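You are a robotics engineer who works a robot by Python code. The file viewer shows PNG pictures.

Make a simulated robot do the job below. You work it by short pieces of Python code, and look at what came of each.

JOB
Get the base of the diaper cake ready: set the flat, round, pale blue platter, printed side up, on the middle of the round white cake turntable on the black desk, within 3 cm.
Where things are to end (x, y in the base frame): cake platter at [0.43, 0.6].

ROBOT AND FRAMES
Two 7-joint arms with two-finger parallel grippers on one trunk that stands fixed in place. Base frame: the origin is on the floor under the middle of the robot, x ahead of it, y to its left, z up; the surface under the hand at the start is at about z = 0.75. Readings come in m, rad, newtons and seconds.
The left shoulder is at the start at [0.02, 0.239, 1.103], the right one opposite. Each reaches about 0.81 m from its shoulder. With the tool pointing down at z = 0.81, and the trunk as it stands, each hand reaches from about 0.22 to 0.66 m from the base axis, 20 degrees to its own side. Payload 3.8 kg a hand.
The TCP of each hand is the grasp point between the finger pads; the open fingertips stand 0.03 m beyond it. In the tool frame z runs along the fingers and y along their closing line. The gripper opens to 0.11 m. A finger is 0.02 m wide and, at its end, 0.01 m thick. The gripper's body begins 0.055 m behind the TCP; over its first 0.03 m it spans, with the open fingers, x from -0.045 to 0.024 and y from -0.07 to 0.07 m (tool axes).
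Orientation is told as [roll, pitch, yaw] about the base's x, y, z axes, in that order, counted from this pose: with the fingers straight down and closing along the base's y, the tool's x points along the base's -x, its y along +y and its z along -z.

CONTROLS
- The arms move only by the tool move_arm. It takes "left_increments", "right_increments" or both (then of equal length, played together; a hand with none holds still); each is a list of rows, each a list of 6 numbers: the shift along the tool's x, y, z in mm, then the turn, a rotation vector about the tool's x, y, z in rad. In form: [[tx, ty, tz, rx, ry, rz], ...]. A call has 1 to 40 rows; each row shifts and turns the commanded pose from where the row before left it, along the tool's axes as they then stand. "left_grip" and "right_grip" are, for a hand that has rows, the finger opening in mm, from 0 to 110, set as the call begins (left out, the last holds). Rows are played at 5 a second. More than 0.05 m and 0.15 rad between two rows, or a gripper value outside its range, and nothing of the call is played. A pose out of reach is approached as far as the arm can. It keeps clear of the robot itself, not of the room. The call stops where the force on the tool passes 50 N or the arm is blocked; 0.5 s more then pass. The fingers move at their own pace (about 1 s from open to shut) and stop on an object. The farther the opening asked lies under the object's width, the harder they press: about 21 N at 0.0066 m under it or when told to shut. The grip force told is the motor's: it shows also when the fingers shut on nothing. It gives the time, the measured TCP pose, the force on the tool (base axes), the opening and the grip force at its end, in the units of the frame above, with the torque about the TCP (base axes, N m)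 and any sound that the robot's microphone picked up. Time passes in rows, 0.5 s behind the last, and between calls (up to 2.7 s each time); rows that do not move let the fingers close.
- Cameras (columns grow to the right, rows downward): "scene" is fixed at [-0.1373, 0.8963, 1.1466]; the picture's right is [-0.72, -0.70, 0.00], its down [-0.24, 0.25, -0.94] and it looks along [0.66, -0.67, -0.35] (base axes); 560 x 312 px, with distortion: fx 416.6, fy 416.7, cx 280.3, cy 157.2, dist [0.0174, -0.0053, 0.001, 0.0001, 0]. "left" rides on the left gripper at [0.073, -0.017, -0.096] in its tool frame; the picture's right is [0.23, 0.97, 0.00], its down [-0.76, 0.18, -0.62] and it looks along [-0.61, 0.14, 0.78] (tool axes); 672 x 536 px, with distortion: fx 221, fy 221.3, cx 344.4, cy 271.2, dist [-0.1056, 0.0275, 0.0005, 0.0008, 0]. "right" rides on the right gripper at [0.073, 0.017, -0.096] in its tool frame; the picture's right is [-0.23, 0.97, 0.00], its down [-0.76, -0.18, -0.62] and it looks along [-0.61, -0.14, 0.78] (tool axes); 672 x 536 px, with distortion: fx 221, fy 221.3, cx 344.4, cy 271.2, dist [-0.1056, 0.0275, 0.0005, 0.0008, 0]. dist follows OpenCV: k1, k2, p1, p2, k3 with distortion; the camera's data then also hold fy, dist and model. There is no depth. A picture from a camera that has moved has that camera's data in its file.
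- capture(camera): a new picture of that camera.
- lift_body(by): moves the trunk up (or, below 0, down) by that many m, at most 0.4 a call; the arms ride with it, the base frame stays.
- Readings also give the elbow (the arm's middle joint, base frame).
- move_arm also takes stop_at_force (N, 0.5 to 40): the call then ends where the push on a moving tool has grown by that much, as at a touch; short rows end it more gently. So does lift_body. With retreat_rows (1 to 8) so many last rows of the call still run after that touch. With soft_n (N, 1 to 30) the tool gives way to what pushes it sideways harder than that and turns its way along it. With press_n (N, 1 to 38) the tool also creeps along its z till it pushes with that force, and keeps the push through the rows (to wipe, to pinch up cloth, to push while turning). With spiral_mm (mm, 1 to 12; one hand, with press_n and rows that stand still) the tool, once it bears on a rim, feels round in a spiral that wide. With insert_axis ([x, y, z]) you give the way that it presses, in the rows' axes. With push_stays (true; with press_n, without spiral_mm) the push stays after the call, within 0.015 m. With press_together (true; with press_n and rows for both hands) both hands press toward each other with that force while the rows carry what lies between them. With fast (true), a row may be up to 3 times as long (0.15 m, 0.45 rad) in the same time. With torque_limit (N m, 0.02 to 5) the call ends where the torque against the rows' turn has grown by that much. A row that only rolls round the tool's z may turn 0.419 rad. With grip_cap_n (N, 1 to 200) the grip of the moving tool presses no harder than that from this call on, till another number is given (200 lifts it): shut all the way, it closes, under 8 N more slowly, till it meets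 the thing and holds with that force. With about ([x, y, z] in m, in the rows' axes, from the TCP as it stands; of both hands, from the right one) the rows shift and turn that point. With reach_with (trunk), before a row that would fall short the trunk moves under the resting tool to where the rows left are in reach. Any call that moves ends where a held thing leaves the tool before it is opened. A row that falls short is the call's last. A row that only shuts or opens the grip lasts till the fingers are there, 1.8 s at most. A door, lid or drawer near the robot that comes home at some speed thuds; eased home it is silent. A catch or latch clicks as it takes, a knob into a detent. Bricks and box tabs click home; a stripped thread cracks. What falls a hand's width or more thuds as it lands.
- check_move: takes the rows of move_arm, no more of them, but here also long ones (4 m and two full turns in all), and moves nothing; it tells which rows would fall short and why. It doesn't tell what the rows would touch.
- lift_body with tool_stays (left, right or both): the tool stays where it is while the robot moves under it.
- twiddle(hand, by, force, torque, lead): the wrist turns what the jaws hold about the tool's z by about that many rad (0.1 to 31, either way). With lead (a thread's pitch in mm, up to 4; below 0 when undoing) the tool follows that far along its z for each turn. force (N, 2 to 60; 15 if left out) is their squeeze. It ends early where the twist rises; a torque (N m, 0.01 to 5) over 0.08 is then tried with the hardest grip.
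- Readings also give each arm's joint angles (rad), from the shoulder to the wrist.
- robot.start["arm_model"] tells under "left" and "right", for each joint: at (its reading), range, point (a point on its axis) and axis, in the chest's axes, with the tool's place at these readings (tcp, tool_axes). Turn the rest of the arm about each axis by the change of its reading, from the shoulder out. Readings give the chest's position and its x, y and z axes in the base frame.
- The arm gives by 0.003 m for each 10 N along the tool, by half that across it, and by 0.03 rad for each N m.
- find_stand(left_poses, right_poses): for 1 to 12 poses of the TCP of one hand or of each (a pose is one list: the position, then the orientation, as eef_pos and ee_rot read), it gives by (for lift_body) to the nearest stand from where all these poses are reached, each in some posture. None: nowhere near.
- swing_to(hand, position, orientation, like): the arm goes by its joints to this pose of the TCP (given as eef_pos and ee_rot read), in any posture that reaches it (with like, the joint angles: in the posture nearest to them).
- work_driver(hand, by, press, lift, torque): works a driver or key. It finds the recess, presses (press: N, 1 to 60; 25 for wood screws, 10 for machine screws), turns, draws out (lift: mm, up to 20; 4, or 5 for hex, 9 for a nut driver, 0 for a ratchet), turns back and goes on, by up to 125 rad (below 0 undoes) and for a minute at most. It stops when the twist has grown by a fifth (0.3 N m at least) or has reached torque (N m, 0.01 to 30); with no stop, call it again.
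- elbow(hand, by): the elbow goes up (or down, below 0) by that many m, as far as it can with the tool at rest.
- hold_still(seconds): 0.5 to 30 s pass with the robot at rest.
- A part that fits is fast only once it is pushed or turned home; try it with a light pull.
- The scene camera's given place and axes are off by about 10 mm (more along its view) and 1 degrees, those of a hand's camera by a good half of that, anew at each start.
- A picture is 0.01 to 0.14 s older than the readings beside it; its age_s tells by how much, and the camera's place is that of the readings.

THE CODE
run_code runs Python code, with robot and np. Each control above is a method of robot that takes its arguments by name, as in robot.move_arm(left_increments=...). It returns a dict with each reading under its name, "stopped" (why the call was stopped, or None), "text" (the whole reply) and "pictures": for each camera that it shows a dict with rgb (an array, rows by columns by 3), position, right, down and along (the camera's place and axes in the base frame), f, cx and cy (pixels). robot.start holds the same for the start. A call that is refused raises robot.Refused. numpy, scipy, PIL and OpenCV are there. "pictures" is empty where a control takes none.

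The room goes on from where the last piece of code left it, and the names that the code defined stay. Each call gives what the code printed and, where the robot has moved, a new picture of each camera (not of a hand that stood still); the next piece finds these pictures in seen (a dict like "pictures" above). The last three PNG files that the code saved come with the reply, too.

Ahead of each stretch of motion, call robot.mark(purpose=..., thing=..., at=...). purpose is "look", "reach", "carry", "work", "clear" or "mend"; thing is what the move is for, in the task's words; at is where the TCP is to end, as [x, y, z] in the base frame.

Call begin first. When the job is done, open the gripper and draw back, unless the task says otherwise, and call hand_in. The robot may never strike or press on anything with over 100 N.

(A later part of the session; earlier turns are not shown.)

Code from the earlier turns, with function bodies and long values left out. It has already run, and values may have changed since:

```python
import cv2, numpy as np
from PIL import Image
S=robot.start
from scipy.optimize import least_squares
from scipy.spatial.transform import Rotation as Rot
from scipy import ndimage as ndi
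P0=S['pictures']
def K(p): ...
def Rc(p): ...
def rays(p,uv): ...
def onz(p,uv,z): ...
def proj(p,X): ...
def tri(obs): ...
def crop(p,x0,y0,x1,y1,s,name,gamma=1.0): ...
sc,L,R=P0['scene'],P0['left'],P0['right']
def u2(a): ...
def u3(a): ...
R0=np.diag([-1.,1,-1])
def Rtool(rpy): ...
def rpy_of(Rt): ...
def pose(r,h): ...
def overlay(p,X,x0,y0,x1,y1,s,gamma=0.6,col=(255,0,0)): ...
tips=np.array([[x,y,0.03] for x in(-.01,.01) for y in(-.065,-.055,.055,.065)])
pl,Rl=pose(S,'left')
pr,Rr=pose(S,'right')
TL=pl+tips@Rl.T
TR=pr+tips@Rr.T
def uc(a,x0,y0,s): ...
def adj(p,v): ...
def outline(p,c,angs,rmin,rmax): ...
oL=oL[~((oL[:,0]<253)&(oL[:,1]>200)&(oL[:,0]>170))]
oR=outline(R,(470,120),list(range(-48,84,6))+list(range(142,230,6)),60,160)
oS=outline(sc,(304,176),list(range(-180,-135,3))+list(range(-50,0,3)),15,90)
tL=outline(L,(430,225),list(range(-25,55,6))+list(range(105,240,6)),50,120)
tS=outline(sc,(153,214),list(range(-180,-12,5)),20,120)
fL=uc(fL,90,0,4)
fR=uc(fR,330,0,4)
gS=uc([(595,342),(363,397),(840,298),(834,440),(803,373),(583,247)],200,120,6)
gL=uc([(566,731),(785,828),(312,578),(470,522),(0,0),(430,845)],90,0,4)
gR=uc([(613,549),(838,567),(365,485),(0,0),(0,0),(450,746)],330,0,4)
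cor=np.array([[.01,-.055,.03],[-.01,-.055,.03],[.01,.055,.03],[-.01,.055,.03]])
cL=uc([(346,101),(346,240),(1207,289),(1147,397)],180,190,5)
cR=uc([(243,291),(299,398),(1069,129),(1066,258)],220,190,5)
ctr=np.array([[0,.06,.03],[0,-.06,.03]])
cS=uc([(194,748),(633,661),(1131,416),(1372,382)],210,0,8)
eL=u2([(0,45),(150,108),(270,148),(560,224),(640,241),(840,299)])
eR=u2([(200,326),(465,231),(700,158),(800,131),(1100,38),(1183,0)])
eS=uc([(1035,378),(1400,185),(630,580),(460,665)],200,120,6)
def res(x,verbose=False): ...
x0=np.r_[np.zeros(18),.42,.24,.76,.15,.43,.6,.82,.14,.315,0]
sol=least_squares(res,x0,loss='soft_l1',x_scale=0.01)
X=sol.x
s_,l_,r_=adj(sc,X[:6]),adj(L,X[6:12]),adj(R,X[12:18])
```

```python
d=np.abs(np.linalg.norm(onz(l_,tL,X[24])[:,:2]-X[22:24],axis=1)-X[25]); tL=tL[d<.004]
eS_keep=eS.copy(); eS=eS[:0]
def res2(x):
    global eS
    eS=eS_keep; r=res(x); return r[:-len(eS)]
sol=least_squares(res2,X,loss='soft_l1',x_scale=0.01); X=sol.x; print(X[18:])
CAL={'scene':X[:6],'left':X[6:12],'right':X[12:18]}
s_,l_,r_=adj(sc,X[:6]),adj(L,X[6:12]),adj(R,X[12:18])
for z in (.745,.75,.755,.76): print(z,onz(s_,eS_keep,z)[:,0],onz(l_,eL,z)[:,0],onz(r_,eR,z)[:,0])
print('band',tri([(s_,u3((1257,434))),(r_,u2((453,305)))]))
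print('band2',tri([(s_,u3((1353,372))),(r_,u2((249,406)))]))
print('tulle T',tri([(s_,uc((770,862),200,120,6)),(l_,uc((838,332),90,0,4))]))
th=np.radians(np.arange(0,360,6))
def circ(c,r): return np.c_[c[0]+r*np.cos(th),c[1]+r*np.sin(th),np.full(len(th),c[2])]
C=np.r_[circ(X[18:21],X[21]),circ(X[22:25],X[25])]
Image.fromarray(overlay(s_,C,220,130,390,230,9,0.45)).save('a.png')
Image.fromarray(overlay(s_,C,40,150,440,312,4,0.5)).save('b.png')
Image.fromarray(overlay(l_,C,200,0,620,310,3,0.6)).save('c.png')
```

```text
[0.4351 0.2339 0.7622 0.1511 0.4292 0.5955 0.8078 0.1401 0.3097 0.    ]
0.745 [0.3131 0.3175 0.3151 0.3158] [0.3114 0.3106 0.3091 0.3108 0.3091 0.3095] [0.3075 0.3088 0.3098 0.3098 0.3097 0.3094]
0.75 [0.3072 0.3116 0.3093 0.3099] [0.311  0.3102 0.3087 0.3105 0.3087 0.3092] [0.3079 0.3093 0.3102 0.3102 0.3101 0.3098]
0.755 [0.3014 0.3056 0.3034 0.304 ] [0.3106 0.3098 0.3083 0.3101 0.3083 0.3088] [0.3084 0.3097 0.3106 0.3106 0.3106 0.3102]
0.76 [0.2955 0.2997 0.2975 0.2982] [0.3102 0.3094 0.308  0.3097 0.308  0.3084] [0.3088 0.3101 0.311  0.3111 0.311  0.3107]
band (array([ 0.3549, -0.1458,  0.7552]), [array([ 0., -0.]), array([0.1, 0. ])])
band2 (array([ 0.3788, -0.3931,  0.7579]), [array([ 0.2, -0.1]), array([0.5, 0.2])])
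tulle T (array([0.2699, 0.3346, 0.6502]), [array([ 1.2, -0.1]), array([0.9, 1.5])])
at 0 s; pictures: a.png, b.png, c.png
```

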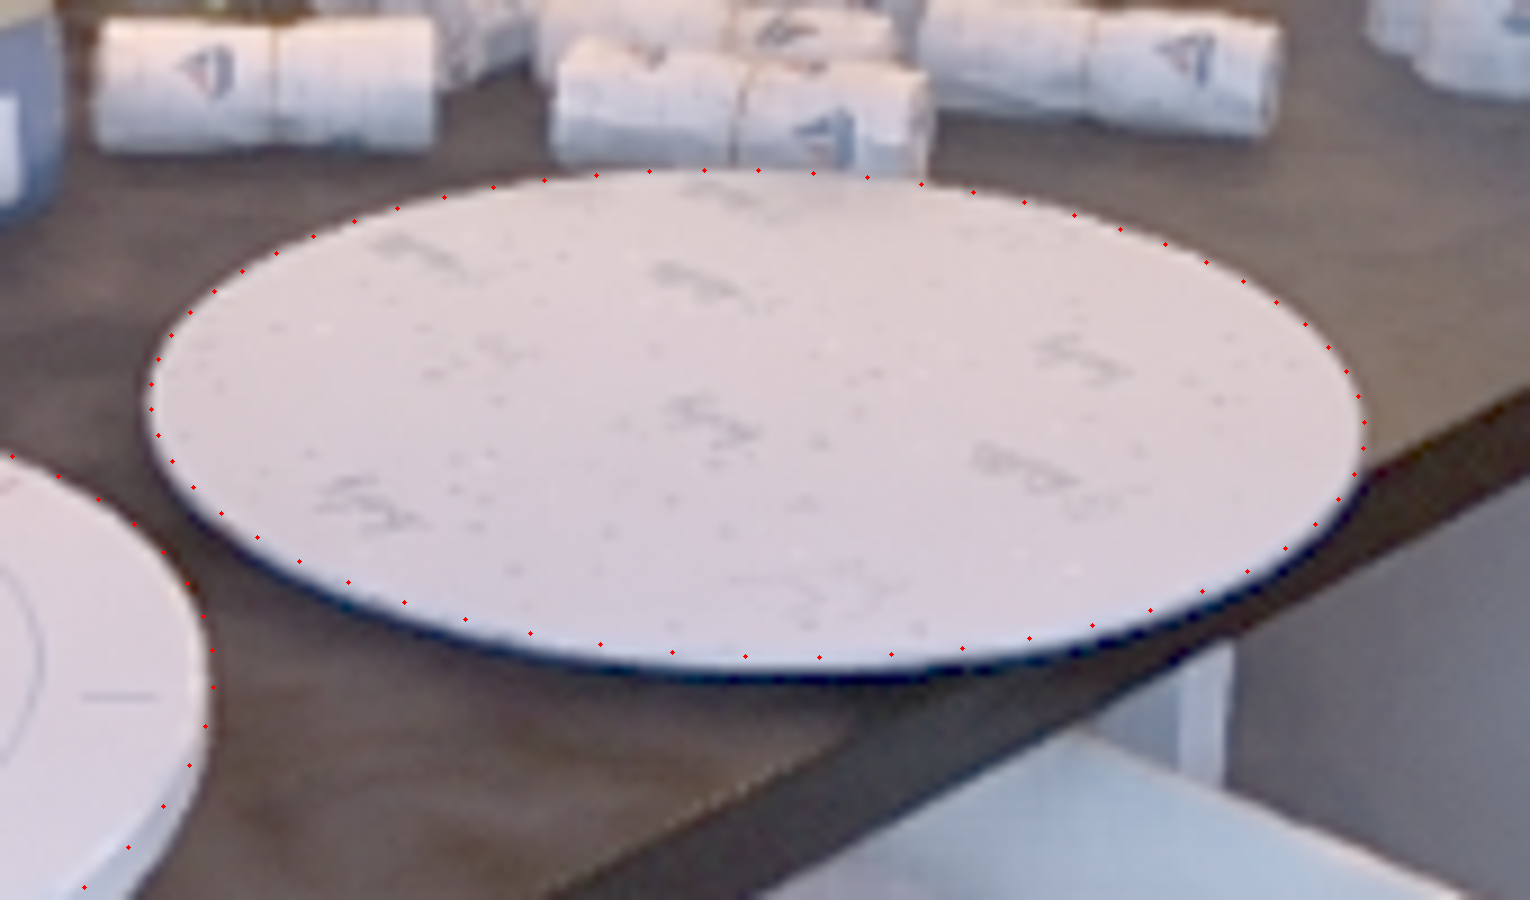

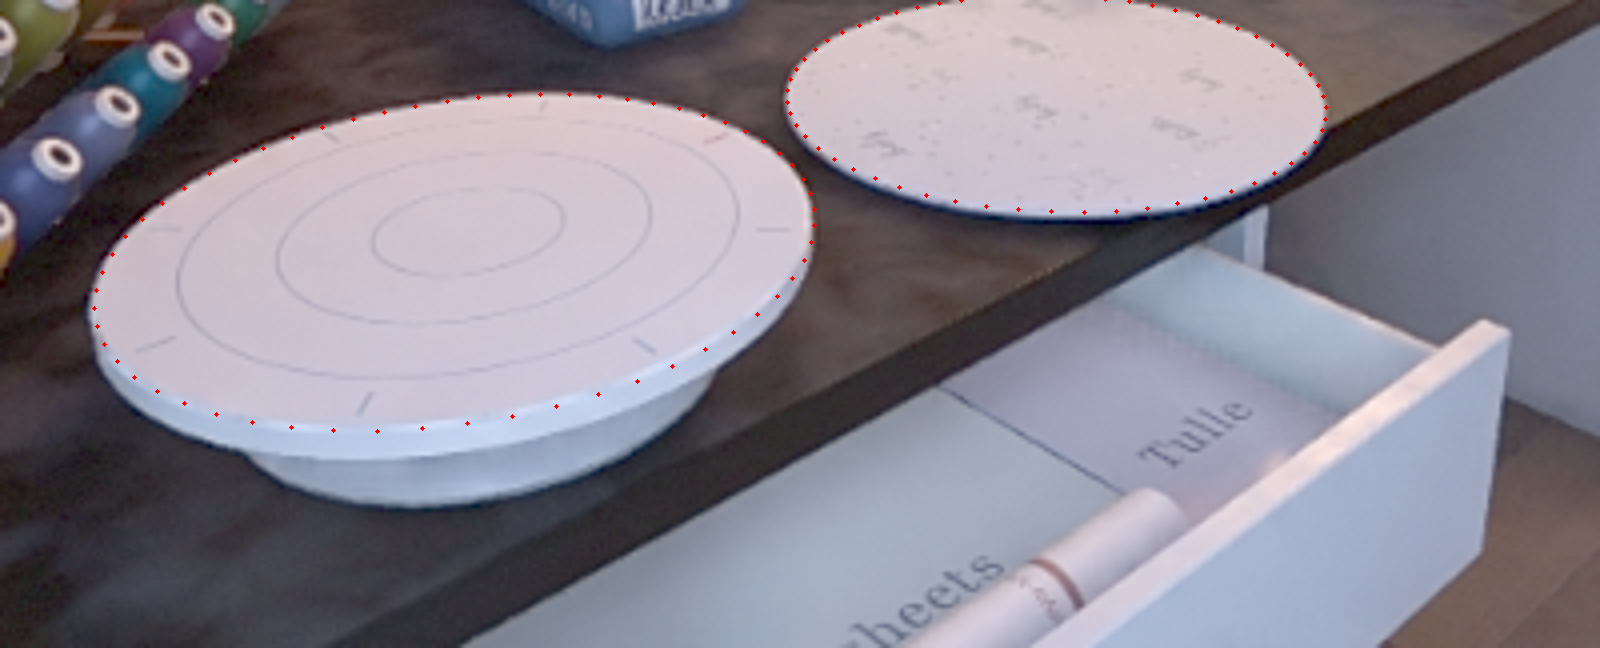

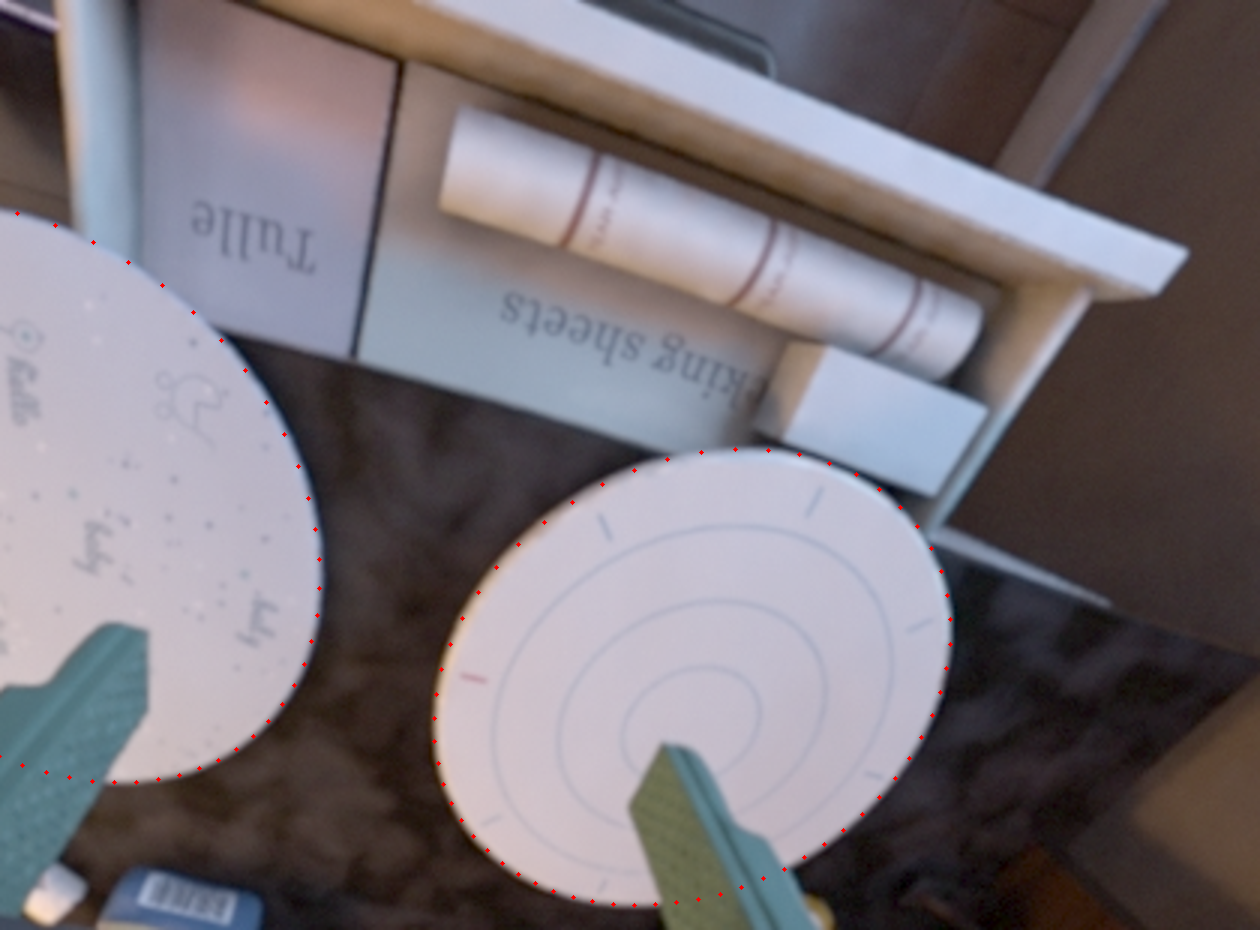

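```python
def yline(obs):
    A=[];b=[]
    for p,uv in obs:
        d=rays(p,[uv])[0]; n=np.array([d[2],-d[0]]); n/=np.linalg.norm(n); A.append(n); b.append(n@p['position'][[0,2]])
    xz=np.linalg.lstsq(np.array(A),np.array(b),rcond=None)[0]
    return xz,[onz(p,[uv],xz[1])[0] for p,uv in obs]
print('front outer top',yline([(s_,uc((1305,678),200,120,6)),(l_,uc((1190,253),200,0,3))]))
print('front inner top',yline([(s_,uc((1270,657),200,120,6)),(l_,uc((1153,296),200,0,3))]))
for z in (.68,.69,.70,.71):
    print(z,'side top sc',onz(s_,uc([(835,546),(1200,703)],200,120,6),z),'L',onz(l_,uc([(58,10),(72,215)],200,0,3),z),'R',onz(r_,uc([(500,60),(525,60)],330,0,4),z))
print('desk bottom edge'); 
for z in (.71,.72,.725,.73): print(z,onz(s_,uc([(445,760),(940,487),(1400,238)],200,120,6),z))
print('roll',yline([(s_,uc((770,915),200,120,6)),(l_,uc((450,160),200,0,3))]))
# gripper body as seen by the scene camera
box=np.array([[x,y,z] for x in(-.045,.024) for y in(-.07,.07) for z in(-.055,-.085,-.115)])
Image.fromarray(overlay(s_,np.r_[pl+box@Rl.T,TL,pr+box@Rr.T,TR],200,0,410,110,7)).save('a.png')
crop(sc,380,0,560,312,4,'b.png',0.5)
crop(R,150,0,500,120,4,'c.png',0.5)
```

```text
front outer top (array([0.1628, 0.7114]), [array([0.1628, 0.2052, 0.7114]), array([0.1628, 0.7701, 0.7114])])
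front inner top (array([0.1781, 0.7101]), [array([0.1781, 0.1995, 0.7101]), array([0.1781, 0.7701, 0.7101])])
0.68 side top sc [[0.3554 0.1983 0.68  ]
 [0.2022 0.1957 0.68  ]] L [[0.2096 0.2215 0.68  ]
 [0.2794 0.2202 0.68  ]] R [[0.2654 0.2421 0.68  ]
 [0.2675 0.251  0.68  ]]
0.69 side top sc [[0.3444 0.2132 0.69  ]
 [0.1946 0.2107 0.69  ]] L [[0.2113 0.2259 0.69  ]
 [0.2795 0.2247 0.69  ]] R [[0.2671 0.2382 0.69  ]
 [0.2692 0.2469 0.69  ]]
0.7 side top sc [[0.3335 0.2281 0.7   ]
 [0.187  0.2256 0.7   ]] L [[0.2129 0.2304 0.7   ]
 [0.2795 0.2292 0.7   ]] R [[0.2687 0.2343 0.7   ]
 [0.2708 0.2428 0.7   ]]
0.71 side top sc [[0.3225 0.243  0.71  ]
 [0.1794 0.2406 0.71  ]] L [[0.2145 0.2348 0.71  ]
 [0.2796 0.2337 0.71  ]] R [[0.2704 0.2304 0.71  ]
 [0.2724 0.2388 0.71  ]]
desk bottom edge
0.71 [[ 0.3211  0.4347  0.71  ]
 [ 0.3237  0.179   0.71  ]
 [ 0.3252 -0.1817  0.71  ]]
0.72 [[ 0.3102  0.4451  0.72  ]
 [ 0.3127  0.1954  0.72  ]
 [ 0.3142 -0.1569  0.72  ]]
0.725 [[ 0.3047  0.4504  0.725 ]
 [ 0.3072  0.2036  0.725 ]
 [ 0.3087 -0.1445  0.725 ]]
0.73 [[ 0.2992  0.4556  0.73  ]
 [ 0.3017  0.2118  0.73  ]
 [ 0.3032 -0.1321  0.73  ]]
roll (array([0.2179, 0.6939]), [array([0.2179, 0.4049, 0.6939]), array([0.2179, 0.4071, 0.6939])])
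at 0 s; pictures: a.png, b.png, c.png
```

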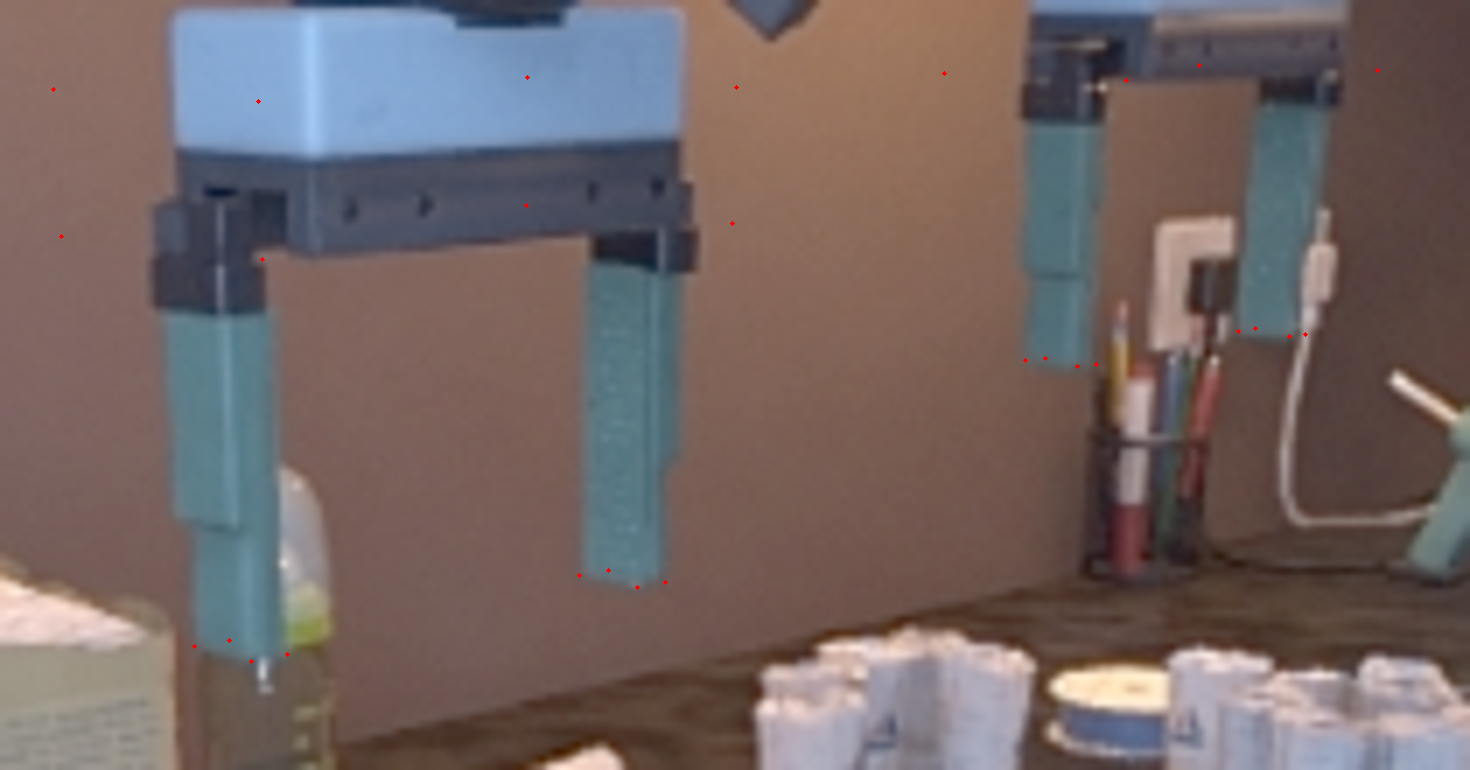

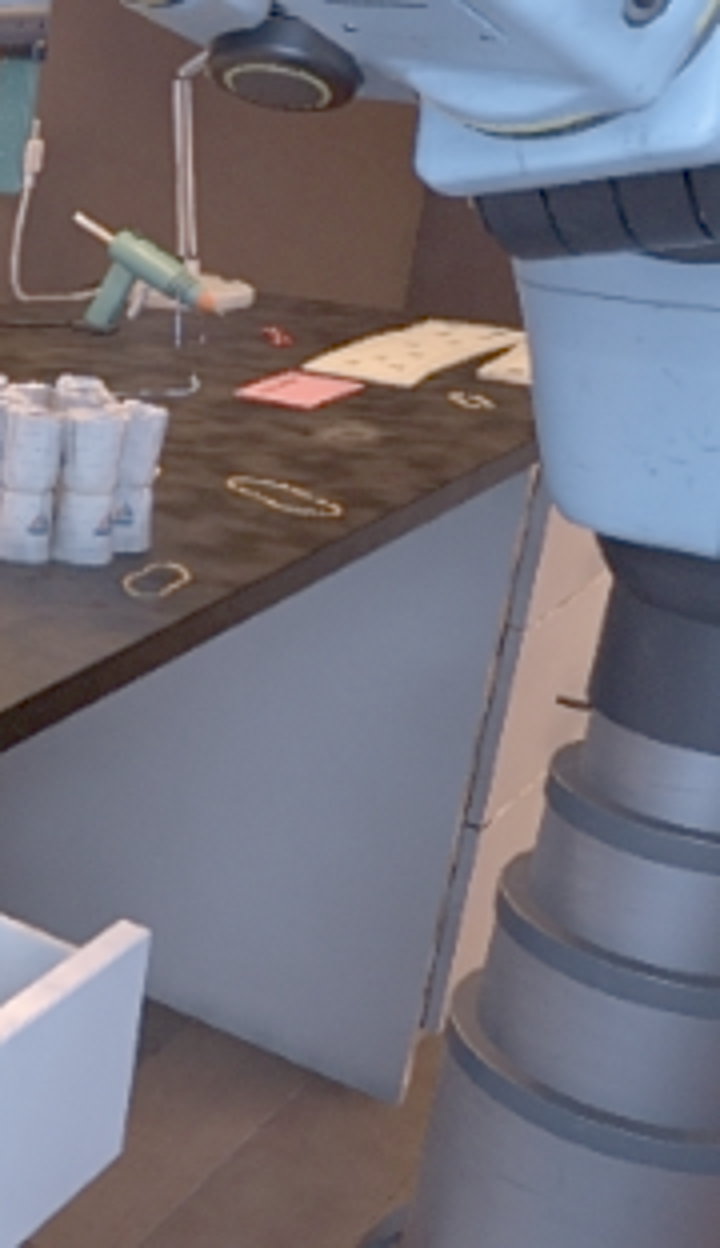

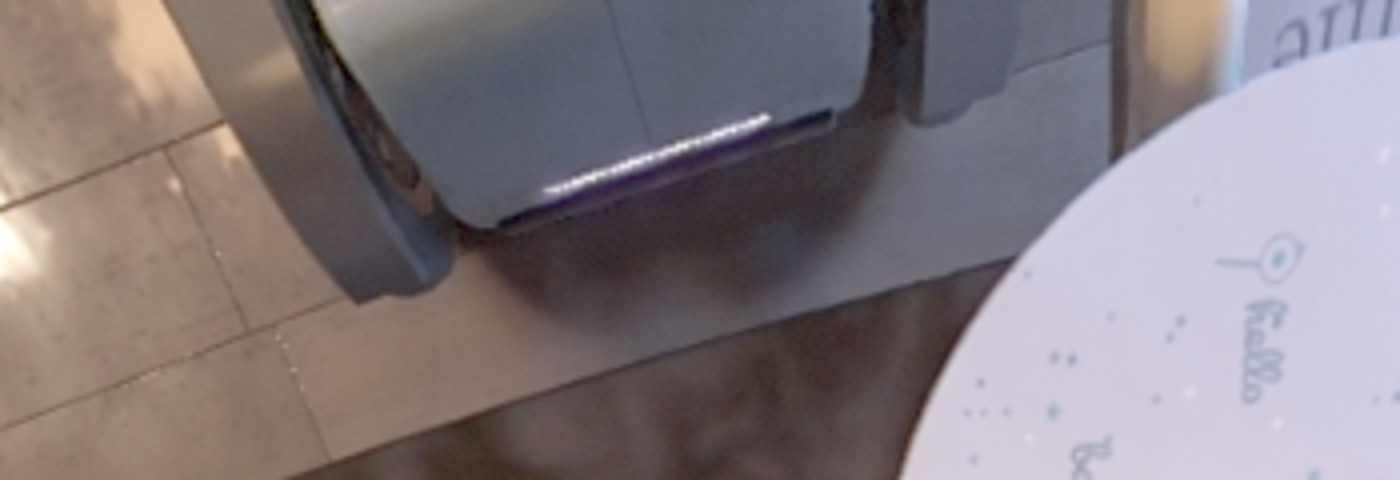

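```python
print('pack corners',onz(s_,u3([(570,484),(678,457),(465,425)]),.75))
print('yellow spool',tri([(s_,u3((110,612))),(l_,uc((1450,583),180,190,5))]))
print('blue spool',tri([(s_,u3((162,569))),(l_,uc((1192,683),180,190,5))]))
# housing corners on the tool plane x=0.024
def ontool(p,uv,P,Rt,ax,val):
    d=rays(p,uv)@Rt; o=(p['position']-P)@Rt; t=(val-o[ax])/d[:,ax]; return o+d*t[:,None]
print('housing',ontool(s_,uc([(310,255),(310,12),(683,10),(683,140)],200,0,7),pl,Rl,0,.024))
print('housing side',ontool(s_,uc([(175,12),(180,150)],200,0,7),pl,Rl,1,.056))
print('housing Lcam',ontool(l_,u2([(297,592),(995,690),(170,728),(1063,818)]),pl,Rl,0,.024))
print('housing Rcam',ontool(r_,u2([(390,688),(1045,602),(335,800),(1138,722)]),pr,Rr,0,.024))
a=overlay(l_,C,100,170,220,280,6);b=overlay(r_,C,350,170,470,280,6)
Image.fromarray(np.hstack([a,b])).save('a.png')
AM=S['arm_model']
def fk(h,q,chest=np.array(S['chest position'])):
    m=AM[h]; Rm=np.eye(3); t=np.zeros(3); pts=[]
    for i in range(7):
        p=np.array(m['point'][i]); a=np.array(m['axis'][i]); a=a/np.linalg.norm(a)
        pts.append(Rm@p+t+chest)
        Ri=Rot.from_rotvec(a*(q[i]-m['at'][i])).as_matrix()
        t=Rm@(p-Ri@p)+t; Rm=Rm@Ri
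    return Rm@np.array(m['tcp'])+t+chest, Rm@np.array(m['tool_axes']).T, np.array(pts)
def Rside(yaw,pitch,s=1):
    y,p=np.radians(yaw),np.radians(pitch)
    z=np.array([np.cos(y)*np.cos(p),np.sin(y)*np.cos(p),-np.sin(p)]); x=s*np.array([np.sin(y),-np.cos(y),0])
    return np.stack([x,np.cross(z,x),z],1)
def ik(h,P,Rt,q0,w=1e-3,chest=np.array(S['chest position'])):
    rg=np.array(AM[h]['range'])
    def f(q):
        p,Rm,_=fk(h,q,chest); return np.r_[(p-P)*5,Rot.from_matrix(Rm@Rt.T).as_rotvec(),w*(q-q0)]
    s=least_squares(f,np.clip(q0,rg[:,0]+.02,rg[:,1]-.02),bounds=(rg[:,0]+.01,rg[:,1]-.01))
    return s.x,np.linalg.norm(s.fun[:6])
q0=np.array(S['left_joint angles'])
rng=np.random.default_rng(0); rg=np.array(AM['left']['range'])
for s in (1,-1):
    print('s',s,robot.find_stand(left_poses=[[.277,.234,.76,*rpy_of(Rside(0,10,s))],[.275,.53,.814,*rpy_of(Rside(25,0,s))]])['text'])
    for k in range(7):
        q,e=ik('left',np.array([.277,.234,.76]),Rside(0,10,s),q0 if k==0 else rng.uniform(rg[:,0],rg[:,1]))
        if e<.01: print(np.round(q,2),fk('left',q)[2][3])
```

```text
pack corners [[0.6923 0.3687 0.75  ]
 [0.6814 0.2657 0.75  ]
 [0.8848 0.3579 0.75  ]]
yellow spool (array([0.5396, 0.7414, 0.8241]), [array([1.1, 1.1]), array([0.5, 1.1])])
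blue spool (array([0.6537, 0.6871, 0.7935]), [array([-0.3, -0.3]), array([-0.1, -0.3])])
housing [[ 0.024   0.0575 -0.0551]
 [ 0.024   0.0561 -0.1014]
 [ 0.024  -0.0518 -0.1014]
 [ 0.024  -0.0527 -0.074 ]]
housing side [[-0.0199  0.056  -0.1007]
 [-0.02    0.056  -0.0734]]
housing Lcam [[ 0.024  -0.0518 -0.0555]
 [ 0.024   0.0529 -0.0531]
 [ 0.024  -0.0514 -0.0739]
 [ 0.024   0.052  -0.0731]]
housing Rcam [[ 0.024  -0.0516 -0.0555]
 [ 0.024   0.0532 -0.0566]
 [ 0.024  -0.0498 -0.0746]
 [ 0.024   0.0527 -0.0745]]
s 1 by: 0.0
[-0.82  0.22 -0.14  2.27  1.74  0.25 -0.09] [-0.1914  0.305   0.8661]
[ 1.02  0.79 -2.53  2.27  2.21  1.94  0.6 ] [0.2115 0.454  0.9553]
[-0.84 -0.04  0.01  2.27 -2.36  0.04 -2.38] [-0.2003  0.2256  0.865 ]
[-0.84  0.03 -0.03  2.27 -0.97 -0.05  2.54] [-0.2002  0.247   0.8648]
[-0.84 -0.02 -0.    2.27 -2.85  0.03 -1.88] [-0.2005  0.2318  0.8649]
[-0.84 -0.05  0.01  2.27 -2.26  0.05 -2.48] [-0.2002  0.2236  0.8651]
s -1 by: 0.0
[-0.33  0.95 -0.93  2.27 -1.29 -1.12  0.22] [-0.03    0.4862  0.9001]
[-0.84 -0.16  0.07  2.27  1.34 -0.16 -2.99] [-0.1967  0.1894  0.8663]
[ 0.06  1.04 -1.39  2.27 -1.22 -1.36  0.3 ] [0.0371 0.5019 0.9151]
at 0 s; pictures: scene, a.png
```

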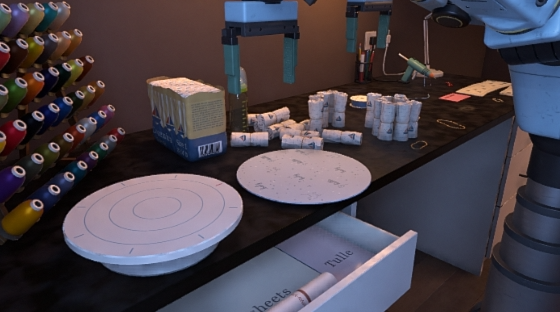

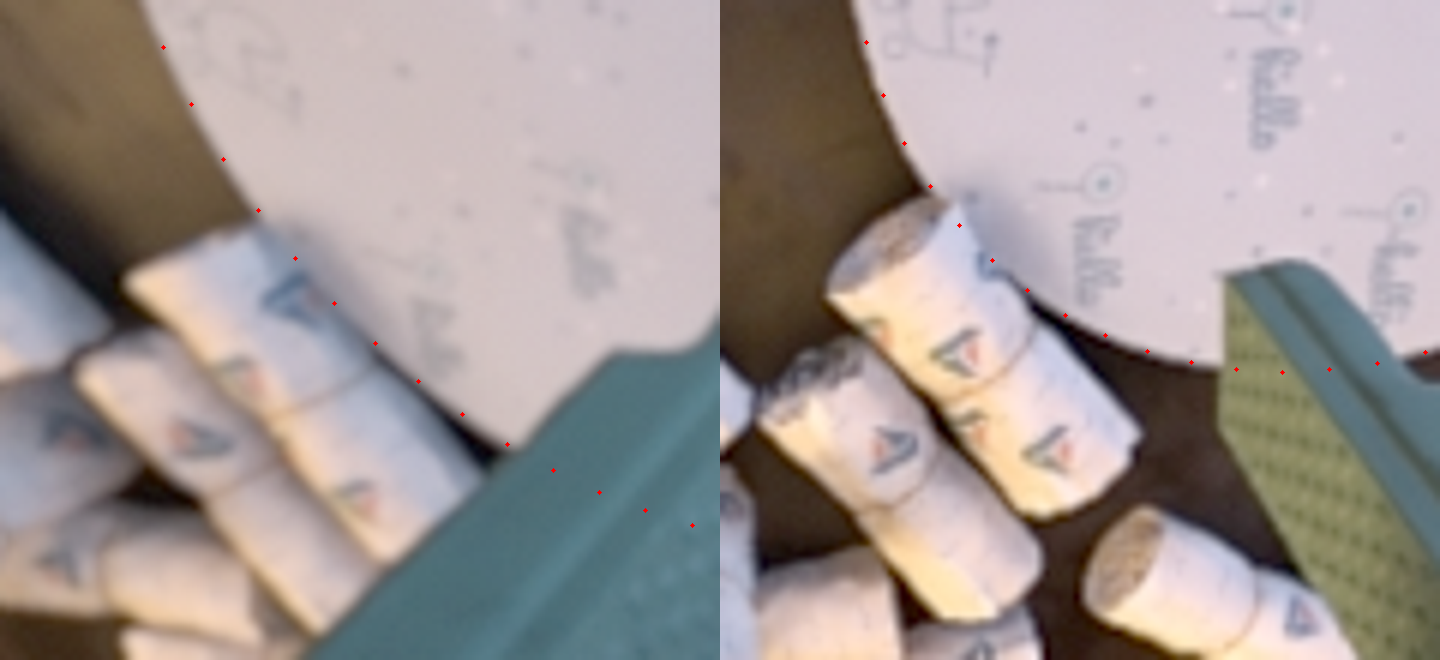

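```python
from scipy.interpolate import PchipInterpolator
from scipy.spatial.transform import Slerp
def to_rows(P,Rt,poses):
    rows=[]
    for p,Rn in poses:
        rows.append([*((p-P)@Rt*1000),*Rot.from_matrix(Rt.T@Rn).as_rotvec()]); P,Rt=p,Rn
    return [[float(v) for v in r] for r in rows]
def path(keys,ease=False):
    # keys: (row index, position, rotation)
    t=np.array([k[0] for k in keys],float); f=PchipInterpolator(t,np.array([k[1] for k in keys],float))
    sl=Slerp(t,Rot.from_matrix(np.array([k[2] for k in keys])))
    tt=np.arange(1,t[-1]+1)
    return [(f(a),sl(a).as_matrix()) for a in tt]
for s in (1,-1):
    ps=path([(0,pl,Rl),(9,[.29,.38,.89],Slerp([0,1],Rot.from_matrix([Rl,Rside(0,10,s)]))(.58).as_matrix()),(16,[.24,.29,.80],Rside(0,10,s)),(20,[.235,.234,.767],Rside(0,10,s)),(23,[.277,.234,.76],Rside(0,10,s)),(28,[.26,.25,.835],Rside(0,0,s)),(36,[.26,.55,.835],Rside(15,0,s)),(38,[.26,.55,.812],Rside(15,0,s))])
    print(s,robot.check_move(left_increments=to_rows(pl,Rl,ps))['text'])
    q=q0.copy()
    for i,(p,Rn) in enumerate(ps):
        q,e=ik('left',p,Rn,q,w=.01)
        if i%2==1: print(i+1,np.round(q,2),round(e,3),np.round(fk('left',q)[2][3],2))
```

```text
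1 left hand would fall short: row 10, 11, 12, 13, 14, 15, 16, 17, 18, 19, 20 (row 10: joint 4 at its end (1 is at the shoulder); short by 0.005 m and 0.035 rad; another posture of the arm reaches the last pose; with reach_with the robot looks for a place from which the rows are in reach)
2 [ 0.23  1.8  -0.13  2.07  1.87 -1.37  0.62] 0.0 [0.03 0.55 1.18]
4 [ 0.48  1.98 -0.6   2.21  1.92 -0.92  0.69] 0.0 [-0.01  0.54  1.21]
6 [ 0.55  2.07 -0.89  2.35  1.84 -0.51  0.82] 0.0 [-0.03  0.53  1.23]
8 [ 0.75  2.05 -1.26  2.45  1.29 -0.25  1.34] 0.001 [-0.06  0.54  1.2 ]
10 [ 1.43  2.07 -2.01  2.5   0.67 -0.27  1.78] 0.02 [-0.11  0.53  1.11]
12 [ 1.82  2.26 -2.56  2.5   0.01 -0.22  2.22] 0.05 [-0.16  0.5   1.03]
14 [ 1.71  2.23 -2.56  2.5  -0.65 -0.2   2.99] 0.25 [-0.16  0.5   1.05]
16 [ 1.73  2.38 -2.56  2.5  -0.57 -0.06  2.99] 0.508 [-0.19  0.47  1.04]
18 [ 1.67  2.17 -2.56  2.5  -0.49 -0.16  2.99] 0.65 [-0.15  0.51  1.06]
20 [ 1.64  2.02 -2.56  2.5  -0.44 -0.24  2.99] 0.735 [-0.1   0.54  1.07]
22 [ 1.66  1.83 -2.56  2.5  -0.37 -0.43  2.99] 0.73 [-0.04  0.55  1.07]
24 [ 1.69  1.84 -2.56  2.5  -0.37 -0.42  2.99] 0.732 [-0.05  0.55  1.07]
26 [ 1.78  2.15 -2.56  2.5  -0.48 -0.14  2.99] 0.688 [-0.13  0.52  1.04]
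28 [ 0.74  1.1  -2.19  2.43  1.82  1.76  0.36] 0.0 [0.12 0.51 0.97]
30 [ 0.76  1.26 -2.2   2.41  1.82  1.72  0.5 ] 0.0 [0.09 0.54 1.  ]
32 [ 0.81  1.56 -2.19  2.3   1.8   1.53  0.81] 0.0 [0.03 0.56 1.07]
34 [ 0.83  1.73 -2.14  2.12  1.79  1.38  1.1 ] 0.0 [-0.01  0.56  1.11]
36 [ 0.84  1.76 -2.12  2.03  1.83  1.34  1.19] 0.0 [-0.02  0.56  1.11]
38 [ 0.83  1.67 -2.16  1.96  1.84  1.41  1.21] 0.0 [0.   0.56 1.1 ]
-1 left hand would fall short: row 6, 7, 8, 9, 10, 11, 12, 13, 14, 15, 16, 17, 18, 19, 20, 21, 22, 23, 24, 25, 26, 27, 28, 29, 30, 31, 32, 33, 34, 35, 36, 37, 38 (row 6: joint 4 at its end (1 is at the shoulder); short by 0.014 m and 0.105 rad; another posture of the arm reaches the last pose; with reach_with the robot looks for a place from which the rows are in reach)
2 [-0.07  1.79  0.21  2.17  1.64 -1.51  0.47] 0.0 [0.05 0.55 1.18]
4 [-0.09  1.44  0.3   2.39  1.24 -1.74  0.39] 0.0 [0.04 0.56 1.06]
6 [-0.21  1.23  0.35  2.5   0.94 -1.76  0.17] 0.087 [0.03 0.55 1.  ]
8 [-0.19  0.78  0.36  2.5   0.59 -1.77 -0.38] 0.26 [0.   0.47 0.88]
10 [-0.69  0.54  0.43  2.5   0.29 -0.95 -0.67] 0.328 [-0.13  0.42  0.88]
12 [-0.99  0.79  0.11  2.5  -0.74 -0.74  0.12] 0.221 [-0.15  0.47  0.95]
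14 [-1.02  0.88 -0.1   2.5  -1.12 -0.83  0.24] 0.067 [-0.14  0.48  0.97]
16 [-0.98  0.85 -0.23  2.42 -1.44 -0.77  0.3 ] 0.0 [-0.15  0.48  0.96]
18 [-0.88  0.73 -0.37  2.36 -1.5  -0.75  0.22] 0.0 [-0.15  0.45  0.92]
20 [-0.83  0.66 -0.44  2.32 -1.54 -0.74  0.2 ] 0.0 [-0.16  0.43  0.91]
22 [-0.73  0.63 -0.44  2.28 -1.43 -0.71  0.12] 0.0 [-0.14  0.42  0.88]
24 [-0.7   0.63 -0.43  2.27 -1.44 -0.7   0.14] 0.0 [-0.13  0.42  0.88]
26 [-0.77  0.68 -0.4   2.38 -1.5  -0.74  0.16] 0.0 [-0.14  0.43  0.9 ]
28 [-0.83  0.72 -0.36  2.43 -1.58 -0.77  0.24] 0.0 [-0.14  0.44  0.91]
30 [-0.93  0.81 -0.2   2.41 -1.56 -0.82  0.38] 0.0 [-0.14  0.47  0.94]
32 [-1.14  0.77  0.22  2.3  -1.64 -0.67  0.74] 0.0 [-0.17  0.47  0.98]
34 [-1.14  0.68  0.48  2.11 -1.85 -0.48  1.13] 0.0 [-0.19  0.45  0.98]
36 [-1.12  0.7   0.54  2.03 -1.85 -0.46  1.2 ] 0.0 [-0.18  0.46  0.98]
38 [-1.08  0.72  0.47  1.96 -1.89 -0.52  1.23] 0.0 [-0.17  0.46  0.97]
at 0 s; pictures: scene
```

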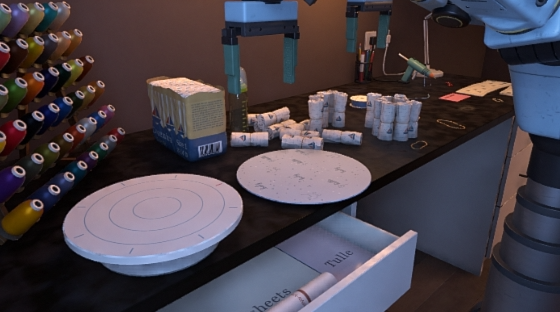

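```python
Ppre=np.array([.232,.234,.770]); Rg=Rside(0,10,1)
qg,e=ik('left',Ppre,Rg,np.array([-0.4,0.95,-0.85,2.27,1.85,1.1,0.22])); print(qg,e,fk('left',qg)[2])
N=22
u=np.linspace(0,1,N+1)[1:]; u=0.6*u+0.4*(3*u**2-2*u**3)
body=np.array([[x,y,z] for x in(-.02,.024) for y in(-.055,.055) for z in(-.055,-.101)]+[[0,.035,.03],[0,-.035,.03]])
ps=[]
for a in u:
    q=q0+(qg-q0)*a; p,Rn,pts=fk('left',q); ps.append((p,Rn))
    B=p+body@Rn.T
    print(round(a,2),np.round(p,3),np.round(Rn[:,2],2),'low',np.round(B[B[:,2].argmin()],3),'wrist',np.round(pts[5],2),'elb',np.round(pts[3],2))
rows=to_rows(pl,Rl,ps); print(np.linalg.norm(np.array(rows)[:,:3],axis=1).max(),np.linalg.norm(np.array(rows)[:,3:],axis=1).max())
r=robot.check_move(left_increments=rows); print({k:v for k,v in r.items() if k!='pictures'})
```

```text
[-0.495   0.9687 -0.9062  2.3295  1.7158  1.1602  0.2399] 2.522518880184233e-07 [[ 0.02    0.169   1.102 ]
 [ 0.02    0.238   1.102 ]
 [-0.006   0.3177  1.0538]
 [-0.0599  0.4906  0.9158]
 [-0.027   0.4143  0.8605]
 [ 0.0449  0.2341  0.803 ]
 [ 0.099   0.234   0.7934]]
0.03 [0.36  0.424 1.006] [ 0.03 -0.05 -1.  ] low [0.361 0.457 0.974] wrist [0.35 0.43 1.2 ] elb [0.07 0.54 1.21]
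0.06 [0.365 0.418 0.983] [ 0.06 -0.11 -0.99] low [0.366 0.449 0.95 ] wrist [0.35 0.44 1.17] elb [0.07 0.54 1.2 ]
0.1 [0.369 0.411 0.959] [ 0.1  -0.18 -0.98] low [0.372 0.44  0.924] wrist [0.35 0.44 1.15] elb [0.07 0.55 1.19]
0.14 [0.372 0.402 0.935] [ 0.14 -0.25 -0.96] low [0.376 0.428 0.897] wrist [0.34 0.45 1.12] elb [0.07 0.55 1.17]
0.19 [0.374 0.391 0.91 ] [ 0.19 -0.32 -0.93] low [0.38  0.414 0.871] wrist [0.34 0.45 1.09] elb [0.07 0.55 1.16]
0.24 [0.375 0.378 0.886] [ 0.25 -0.39 -0.89] low [0.382 0.398 0.845] wrist [0.33 0.45 1.05] elb [0.06 0.56 1.14]
0.29 [0.375 0.364 0.863] [ 0.3  -0.45 -0.84] low [0.383 0.381 0.821] wrist [0.32 0.45 1.02] elb [0.06 0.56 1.12]
0.34 [0.372 0.349 0.842] [ 0.36 -0.51 -0.78] low [0.382 0.362 0.799] wrist [0.3  0.45 0.99] elb [0.05 0.56 1.1 ]
0.39 [0.369 0.333 0.824] [ 0.43 -0.56 -0.71] low [0.38  0.343 0.78 ] wrist [0.29 0.44 0.96] elb [0.05 0.56 1.09]
0.45 [0.363 0.317 0.808] [ 0.49 -0.59 -0.64] low [0.376 0.324 0.765] wrist [0.27 0.43 0.93] elb [0.04 0.56 1.07]
0.5 [0.357 0.302 0.796] [ 0.56 -0.6  -0.56] low [0.371 0.306 0.752] wrist [0.25 0.42 0.9 ] elb [0.03 0.56 1.05]
0.55 [0.349 0.287 0.786] [ 0.63 -0.6  -0.49] low [0.365 0.29  0.743] wrist [0.23 0.4  0.88] elb [0.02 0.55 1.03]
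0.61 [0.339 0.275 0.778] [ 0.7  -0.58 -0.42] low [0.358 0.275 0.736] wrist [0.21 0.39 0.86] elb [0.01 0.55 1.02]
0.66 [0.329 0.264 0.773] [ 0.76 -0.55 -0.35] low [0.349 0.263 0.732] wrist [0.18 0.37 0.84] elb [0.   0.54 1.  ]
0.71 [0.318 0.255 0.77 ] [ 0.82 -0.5  -0.29] low [0.339 0.253 0.729] wrist [0.16 0.35 0.83] elb [-0.    0.54  0.99]
0.76 [0.306 0.248 0.769] [ 0.87 -0.43 -0.24] low [0.241 0.268 0.725] wrist [0.14 0.33 0.81] elb [-0.01  0.53  0.97]
0.81 [0.294 0.242 0.768] [ 0.91 -0.36 -0.21] low [0.228 0.254 0.722] wrist [0.12 0.31 0.81] elb [-0.02  0.53  0.96]
0.86 [0.281 0.239 0.768] [ 0.94 -0.29 -0.18] low [0.214 0.242 0.721] wrist [0.1  0.29 0.8 ] elb [-0.03  0.52  0.95]
0.9 [0.268 0.236 0.768] [ 0.96 -0.21 -0.17] low [0.202 0.231 0.721] wrist [0.09 0.28 0.8 ] elb [-0.04  0.51  0.94]
0.94 [0.255 0.235 0.769] [ 0.98 -0.13 -0.16] low [0.19  0.223 0.722] wrist [0.07 0.26 0.8 ] elb [-0.05  0.5   0.93]
0.97 [0.243 0.234 0.769] [ 0.98 -0.06 -0.17] low [0.178 0.216 0.724] wrist [0.06 0.25 0.8 ] elb [-0.05  0.5   0.92]
1.0 [0.232 0.234 0.77 ] [ 0.98  0.   -0.17] low [0.168 0.254 0.725] wrist [0.04 0.23 0.8 ] elb [-0.06  0.49  0.92]
27.296703087847327 0.11907218753468042
{'stopped': None, 'text': 'every row is in reach', 'every row is in reach': ''}
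at 0 s; pictures: scene
```

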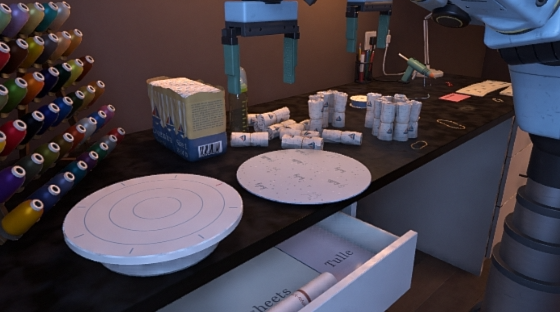

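```python
def sd_box(B,lo,hi):
    lo,hi=np.array(lo),np.array(hi); d=np.maximum(lo-B,B-hi); return np.linalg.norm(np.maximum(d,0),axis=1)+np.minimum(d.max(1),0)
def sd_cyl(B,c,r,z0,z1):
    d=np.c_[np.linalg.norm(B[:,:2]-c,axis=1)-r,np.maximum(z0-B[:,2],B[:,2]-z1)]; return np.linalg.norm(np.maximum(d,0),axis=1)+np.minimum(d.max(1),0)
def clear(B):
    return np.min([sd_box(B,[.31,-1,0],[1,1,.75]),sd_box(B,[.14,.2,0],[.4,.77,.712]),sd_cyl(B,[.435,.234],.152,.7,.762),sd_cyl(B,[.429,.596],.14,.7,.81)],axis=0)
body=np.array([[x,y,z] for x in(-.02,.024) for y in(-.055,.055) for z in(-.055,-.101)]+[[0,.04,.03],[0,-.04,.03]]+[[.09,y,z] for y in(-.045,.015) for z in(-.085,-.13)]+[[0,.045,-.19]])
Ppre=np.array([.228,.240,.795])
qg,e=ik('left',Ppre,Rg,np.array([-0.5,0.95,-0.85,2.27,1.85,1.1,0.22])); print(qg,e)
N=22
u=np.linspace(0,1,N+1)[1:]; u=0.6*u+0.4*(3*u**2-2*u**3)
def qpath(c):
    c=c.reshape(3,7); return np.array([q0+(qg-q0)*a+sum(c[k]*np.sin((k+1)*np.pi*a) for k in range(3)) for a in u])
def cost(c):
    o=[(c.reshape(3,7)*np.array([1,3,6])[:,None]).ravel()*.3]; Ps=[pl]
    for q in qpath(c):
        p,Rn,_=fk('left',q); Ps.append(p)
        o.append(np.maximum(.035-clear(p+body@Rn.T),0)*60); o.append([max(q[3]-2.42,0)*20, max(.795-p[2],0)*40])
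    o.append(np.diff(np.array(Ps),axis=0).ravel()*12)
    return np.concatenate(o)
so=least_squares(cost,np.zeros(21)); ps=[]
for q in qpath(so.x):
    p,Rn,pts=fk('left',q); ps.append((p,Rn))
    print(np.round(q,2),np.round(p,3),np.round(Rn[:,2],2),round(clear(p+body@Rn.T).min(),3),np.round(pts[3],2))
rows=to_rows(pl,Rl,ps); print(np.linalg.norm(np.array(rows)[:,:3],axis=1).max(),np.linalg.norm(np.array(rows)[:,3:],axis=1).max())
ps1=ps
rest=path([(0,Ppre,Rg),(2,[.245,.234,.767],Rg),(4,[.277,.234,.76],Rg),(8,[.26,.26,.835],Rside(0,0)),(16,[.26,.55,.835],Rside(15,0)),(18,[.26,.55,.812],Rside(15,0))])
print(robot.check_move(left_increments=to_rows(pl,Rl,ps1+rest))['text'])
```

```text
[-0.5606  1.0157 -0.8516  2.4212  1.731   1.1671  0.2051] 2.1030022483840863e-07
[-0.21  1.98  0.27  1.99  1.92 -1.44  0.45] [0.355 0.42  1.013] [ 0.02  0.02 -1.  ] 0.175 [0.08 0.53 1.23]
[-0.19  2.02  0.2   2.04  1.9  -1.35  0.44] [0.353 0.411 0.999] [ 0.04  0.04 -1.  ] 0.163 [0.08 0.53 1.24]
[-0.17  2.06  0.13  2.11  1.88 -1.25  0.43] [0.348 0.403 0.984] [ 0.07  0.05 -1.  ] 0.15 [0.08 0.52 1.25]
[-0.15  2.1   0.05  2.17  1.85 -1.13  0.42] [0.342 0.395 0.969] [ 0.1   0.05 -0.99] 0.137 [0.07 0.52 1.26]
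[-0.14  2.14 -0.04  2.23  1.82 -1.01  0.41] [0.335 0.387 0.954] [ 0.13  0.04 -0.99] 0.126 [0.07 0.51 1.27]
[-0.12  2.18 -0.12  2.29  1.78 -0.87  0.4 ] [0.328 0.38  0.939] [ 0.17  0.01 -0.99] 0.116 [0.07 0.5  1.28]
[-0.11  2.22 -0.21  2.33  1.75 -0.71  0.38] [0.322 0.373 0.925] [ 0.21 -0.04 -0.98] 0.109 [0.07 0.5  1.29]
[-0.12  2.25 -0.3   2.37  1.71 -0.54  0.37] [0.317 0.366 0.912] [ 0.26 -0.11 -0.96] 0.105 [0.07 0.49 1.29]
[-0.13  2.26 -0.39  2.39  1.67 -0.36  0.36] [0.312 0.359 0.9  ] [ 0.31 -0.19 -0.93] 0.104 [0.07 0.49 1.29]
[-0.16  2.27 -0.47  2.41  1.64 -0.17  0.34] [0.307 0.35  0.888] [ 0.36 -0.28 -0.89] 0.097 [0.08 0.49 1.29]
[-0.2   2.25 -0.55  2.42  1.62  0.03  0.33] [0.301 0.341 0.875] [ 0.42 -0.38 -0.83] 0.081 [0.08 0.5  1.28]
[-0.26  2.21 -0.63  2.42  1.6   0.22  0.32] [0.293 0.332 0.864] [ 0.48 -0.46 -0.75] 0.067 [0.09 0.51 1.27]
[-0.32  2.15 -0.7   2.42  1.58  0.41  0.3 ] [0.282 0.324 0.853] [ 0.55 -0.53 -0.65] 0.055 [0.09 0.52 1.25]
[-0.39  2.06 -0.75  2.42  1.58  0.58  0.29] [0.271 0.316 0.843] [ 0.62 -0.56 -0.55] 0.045 [0.09 0.53 1.22]
[-0.44  1.96 -0.8   2.42  1.58  0.73  0.28] [0.259 0.31  0.834] [ 0.7  -0.55 -0.45] 0.038 [0.08 0.54 1.19]
[-0.49  1.83 -0.83  2.42  1.6   0.85  0.26] [0.248 0.303 0.825] [ 0.78 -0.51 -0.36] 0.035 [0.07 0.56 1.15]
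[-0.52  1.69 -0.85  2.42  1.62  0.95  0.25] [0.239 0.295 0.817] [ 0.85 -0.44 -0.29] 0.035 [0.05 0.56 1.11]
[-0.54  1.55 -0.86  2.42  1.64  1.02  0.24] [0.233 0.286 0.81 ] [ 0.91 -0.35 -0.23] 0.035 [0.02 0.56 1.07]
[-0.56  1.4  -0.86  2.42  1.66  1.07  0.23] [0.229 0.275 0.804] [ 0.95 -0.25 -0.2 ] 0.036 [-0.    0.55  1.03]
[-0.56  1.26 -0.86  2.42  1.69  1.11  0.22] [0.228 0.263 0.8  ] [ 0.97 -0.16 -0.18] 0.035 [-0.03  0.54  0.99]
[-0.56  1.13 -0.86  2.42  1.71  1.14  0.21] [0.227 0.251 0.797] [ 0.98 -0.07 -0.17] 0.034 [-0.05  0.52  0.96]
[-0.56  1.02 -0.85  2.42  1.73  1.17  0.21] [0.228 0.24  0.795] [ 0.98  0.   -0.17] 0.032 [-0.06  0.5   0.93]
18.512549289989423 0.1921077052728391
every row is in reach
at 0 s; pictures: scene
```

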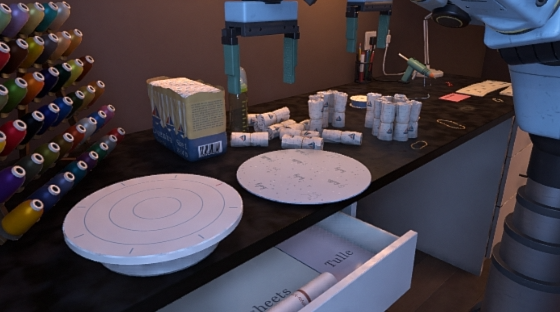

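```python
u=np.linspace(0,1,201); Q=qpath(so.x); F=[fk('left',q) for q in Q]
ds=[np.hypot(np.linalg.norm(F[i+1][0]-F[i][0])/.035,Rot.from_matrix(F[i][1].T@F[i+1][1]).magnitude()/.14) for i in range(200)]
cs=np.r_[0,np.cumsum(ds)]; N=26
w=np.ones(N); w[:2]=[.4,.75]; w[-3:]=[.85,.6,.3]; tt=np.cumsum(w)/w.sum()*cs[-1]
u=np.interp(tt,cs,np.linspace(0,1,201)); ps1=[fk('left',q)[:2] for q in qpath(so.x)]; ps1[-1]=(Ppre,Rg)
ps1=[(p,Rot.from_matrix(m).as_matrix()) for p,m in ps1]
rows=to_rows(pl,Rl,ps1); mx=np.linalg.norm(np.array(rows)[:,3:],axis=1); print(mx.max(),mx.sum())
ck=robot.check_move(left_increments=rows)['text']; print(ck)
if mx.max()<.15 and ck.startswith('every'):
    robot.mark(purpose='reach',thing='cake platter',at=[.277,.234,.76])
    r=robot.move_arm(left_increments=rows,left_grip=44); print(r['text']); r1=r
```

```text
0.12576027209356083 2.7324965296101813
every row is in reach
t: 6.8
left_eef_pos: [0.2282, 0.2404, 0.7964]
left_ee_rot: [-1.398, -0.001, 1.572]
left_ft_force: [-0.2, 0.5, -0.9]
left_moment: [-0.01, -0.01, 0.02]
left_finger_gap: 0.0442
left_grasp_force: 0.0
left_joint angles: [-0.22, 1.11, -1.243, 2.424, 1.777, 1.368, 0.239]
left_elbow: [-0.0063, 0.5141, 0.9381]
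right_eef_pos: [0.4183, 0.0458, 1.0492]
right_ee_rot: [0.001, 0.0, 0.0]
right_ft_force: [1.1, 1.3, -0.4]
right_moment: [-0.04, 0.01, 0.02]
right_finger_gap: 0.1102
right_grasp_force: 0.1
right_joint angles: [1.567, 0.009, -1.126, 1.421, 1.497, -2.011, 1.395]
right_elbow: [0.3429, -0.2143, 1.1143]
left joints allow a turn about the tool's z of: [3.142, -2.793]
trunk travel left (down, up): [-0.199, 0.371]
chest position: [-0.0, -0.0008, 1.1017]
chest axes: [[1.0, 0.0, 0.0], [0.0, 1.0, 0.0], [0.0, 0.0, 1.0]]
at 7 s; pictures: scene, left
```

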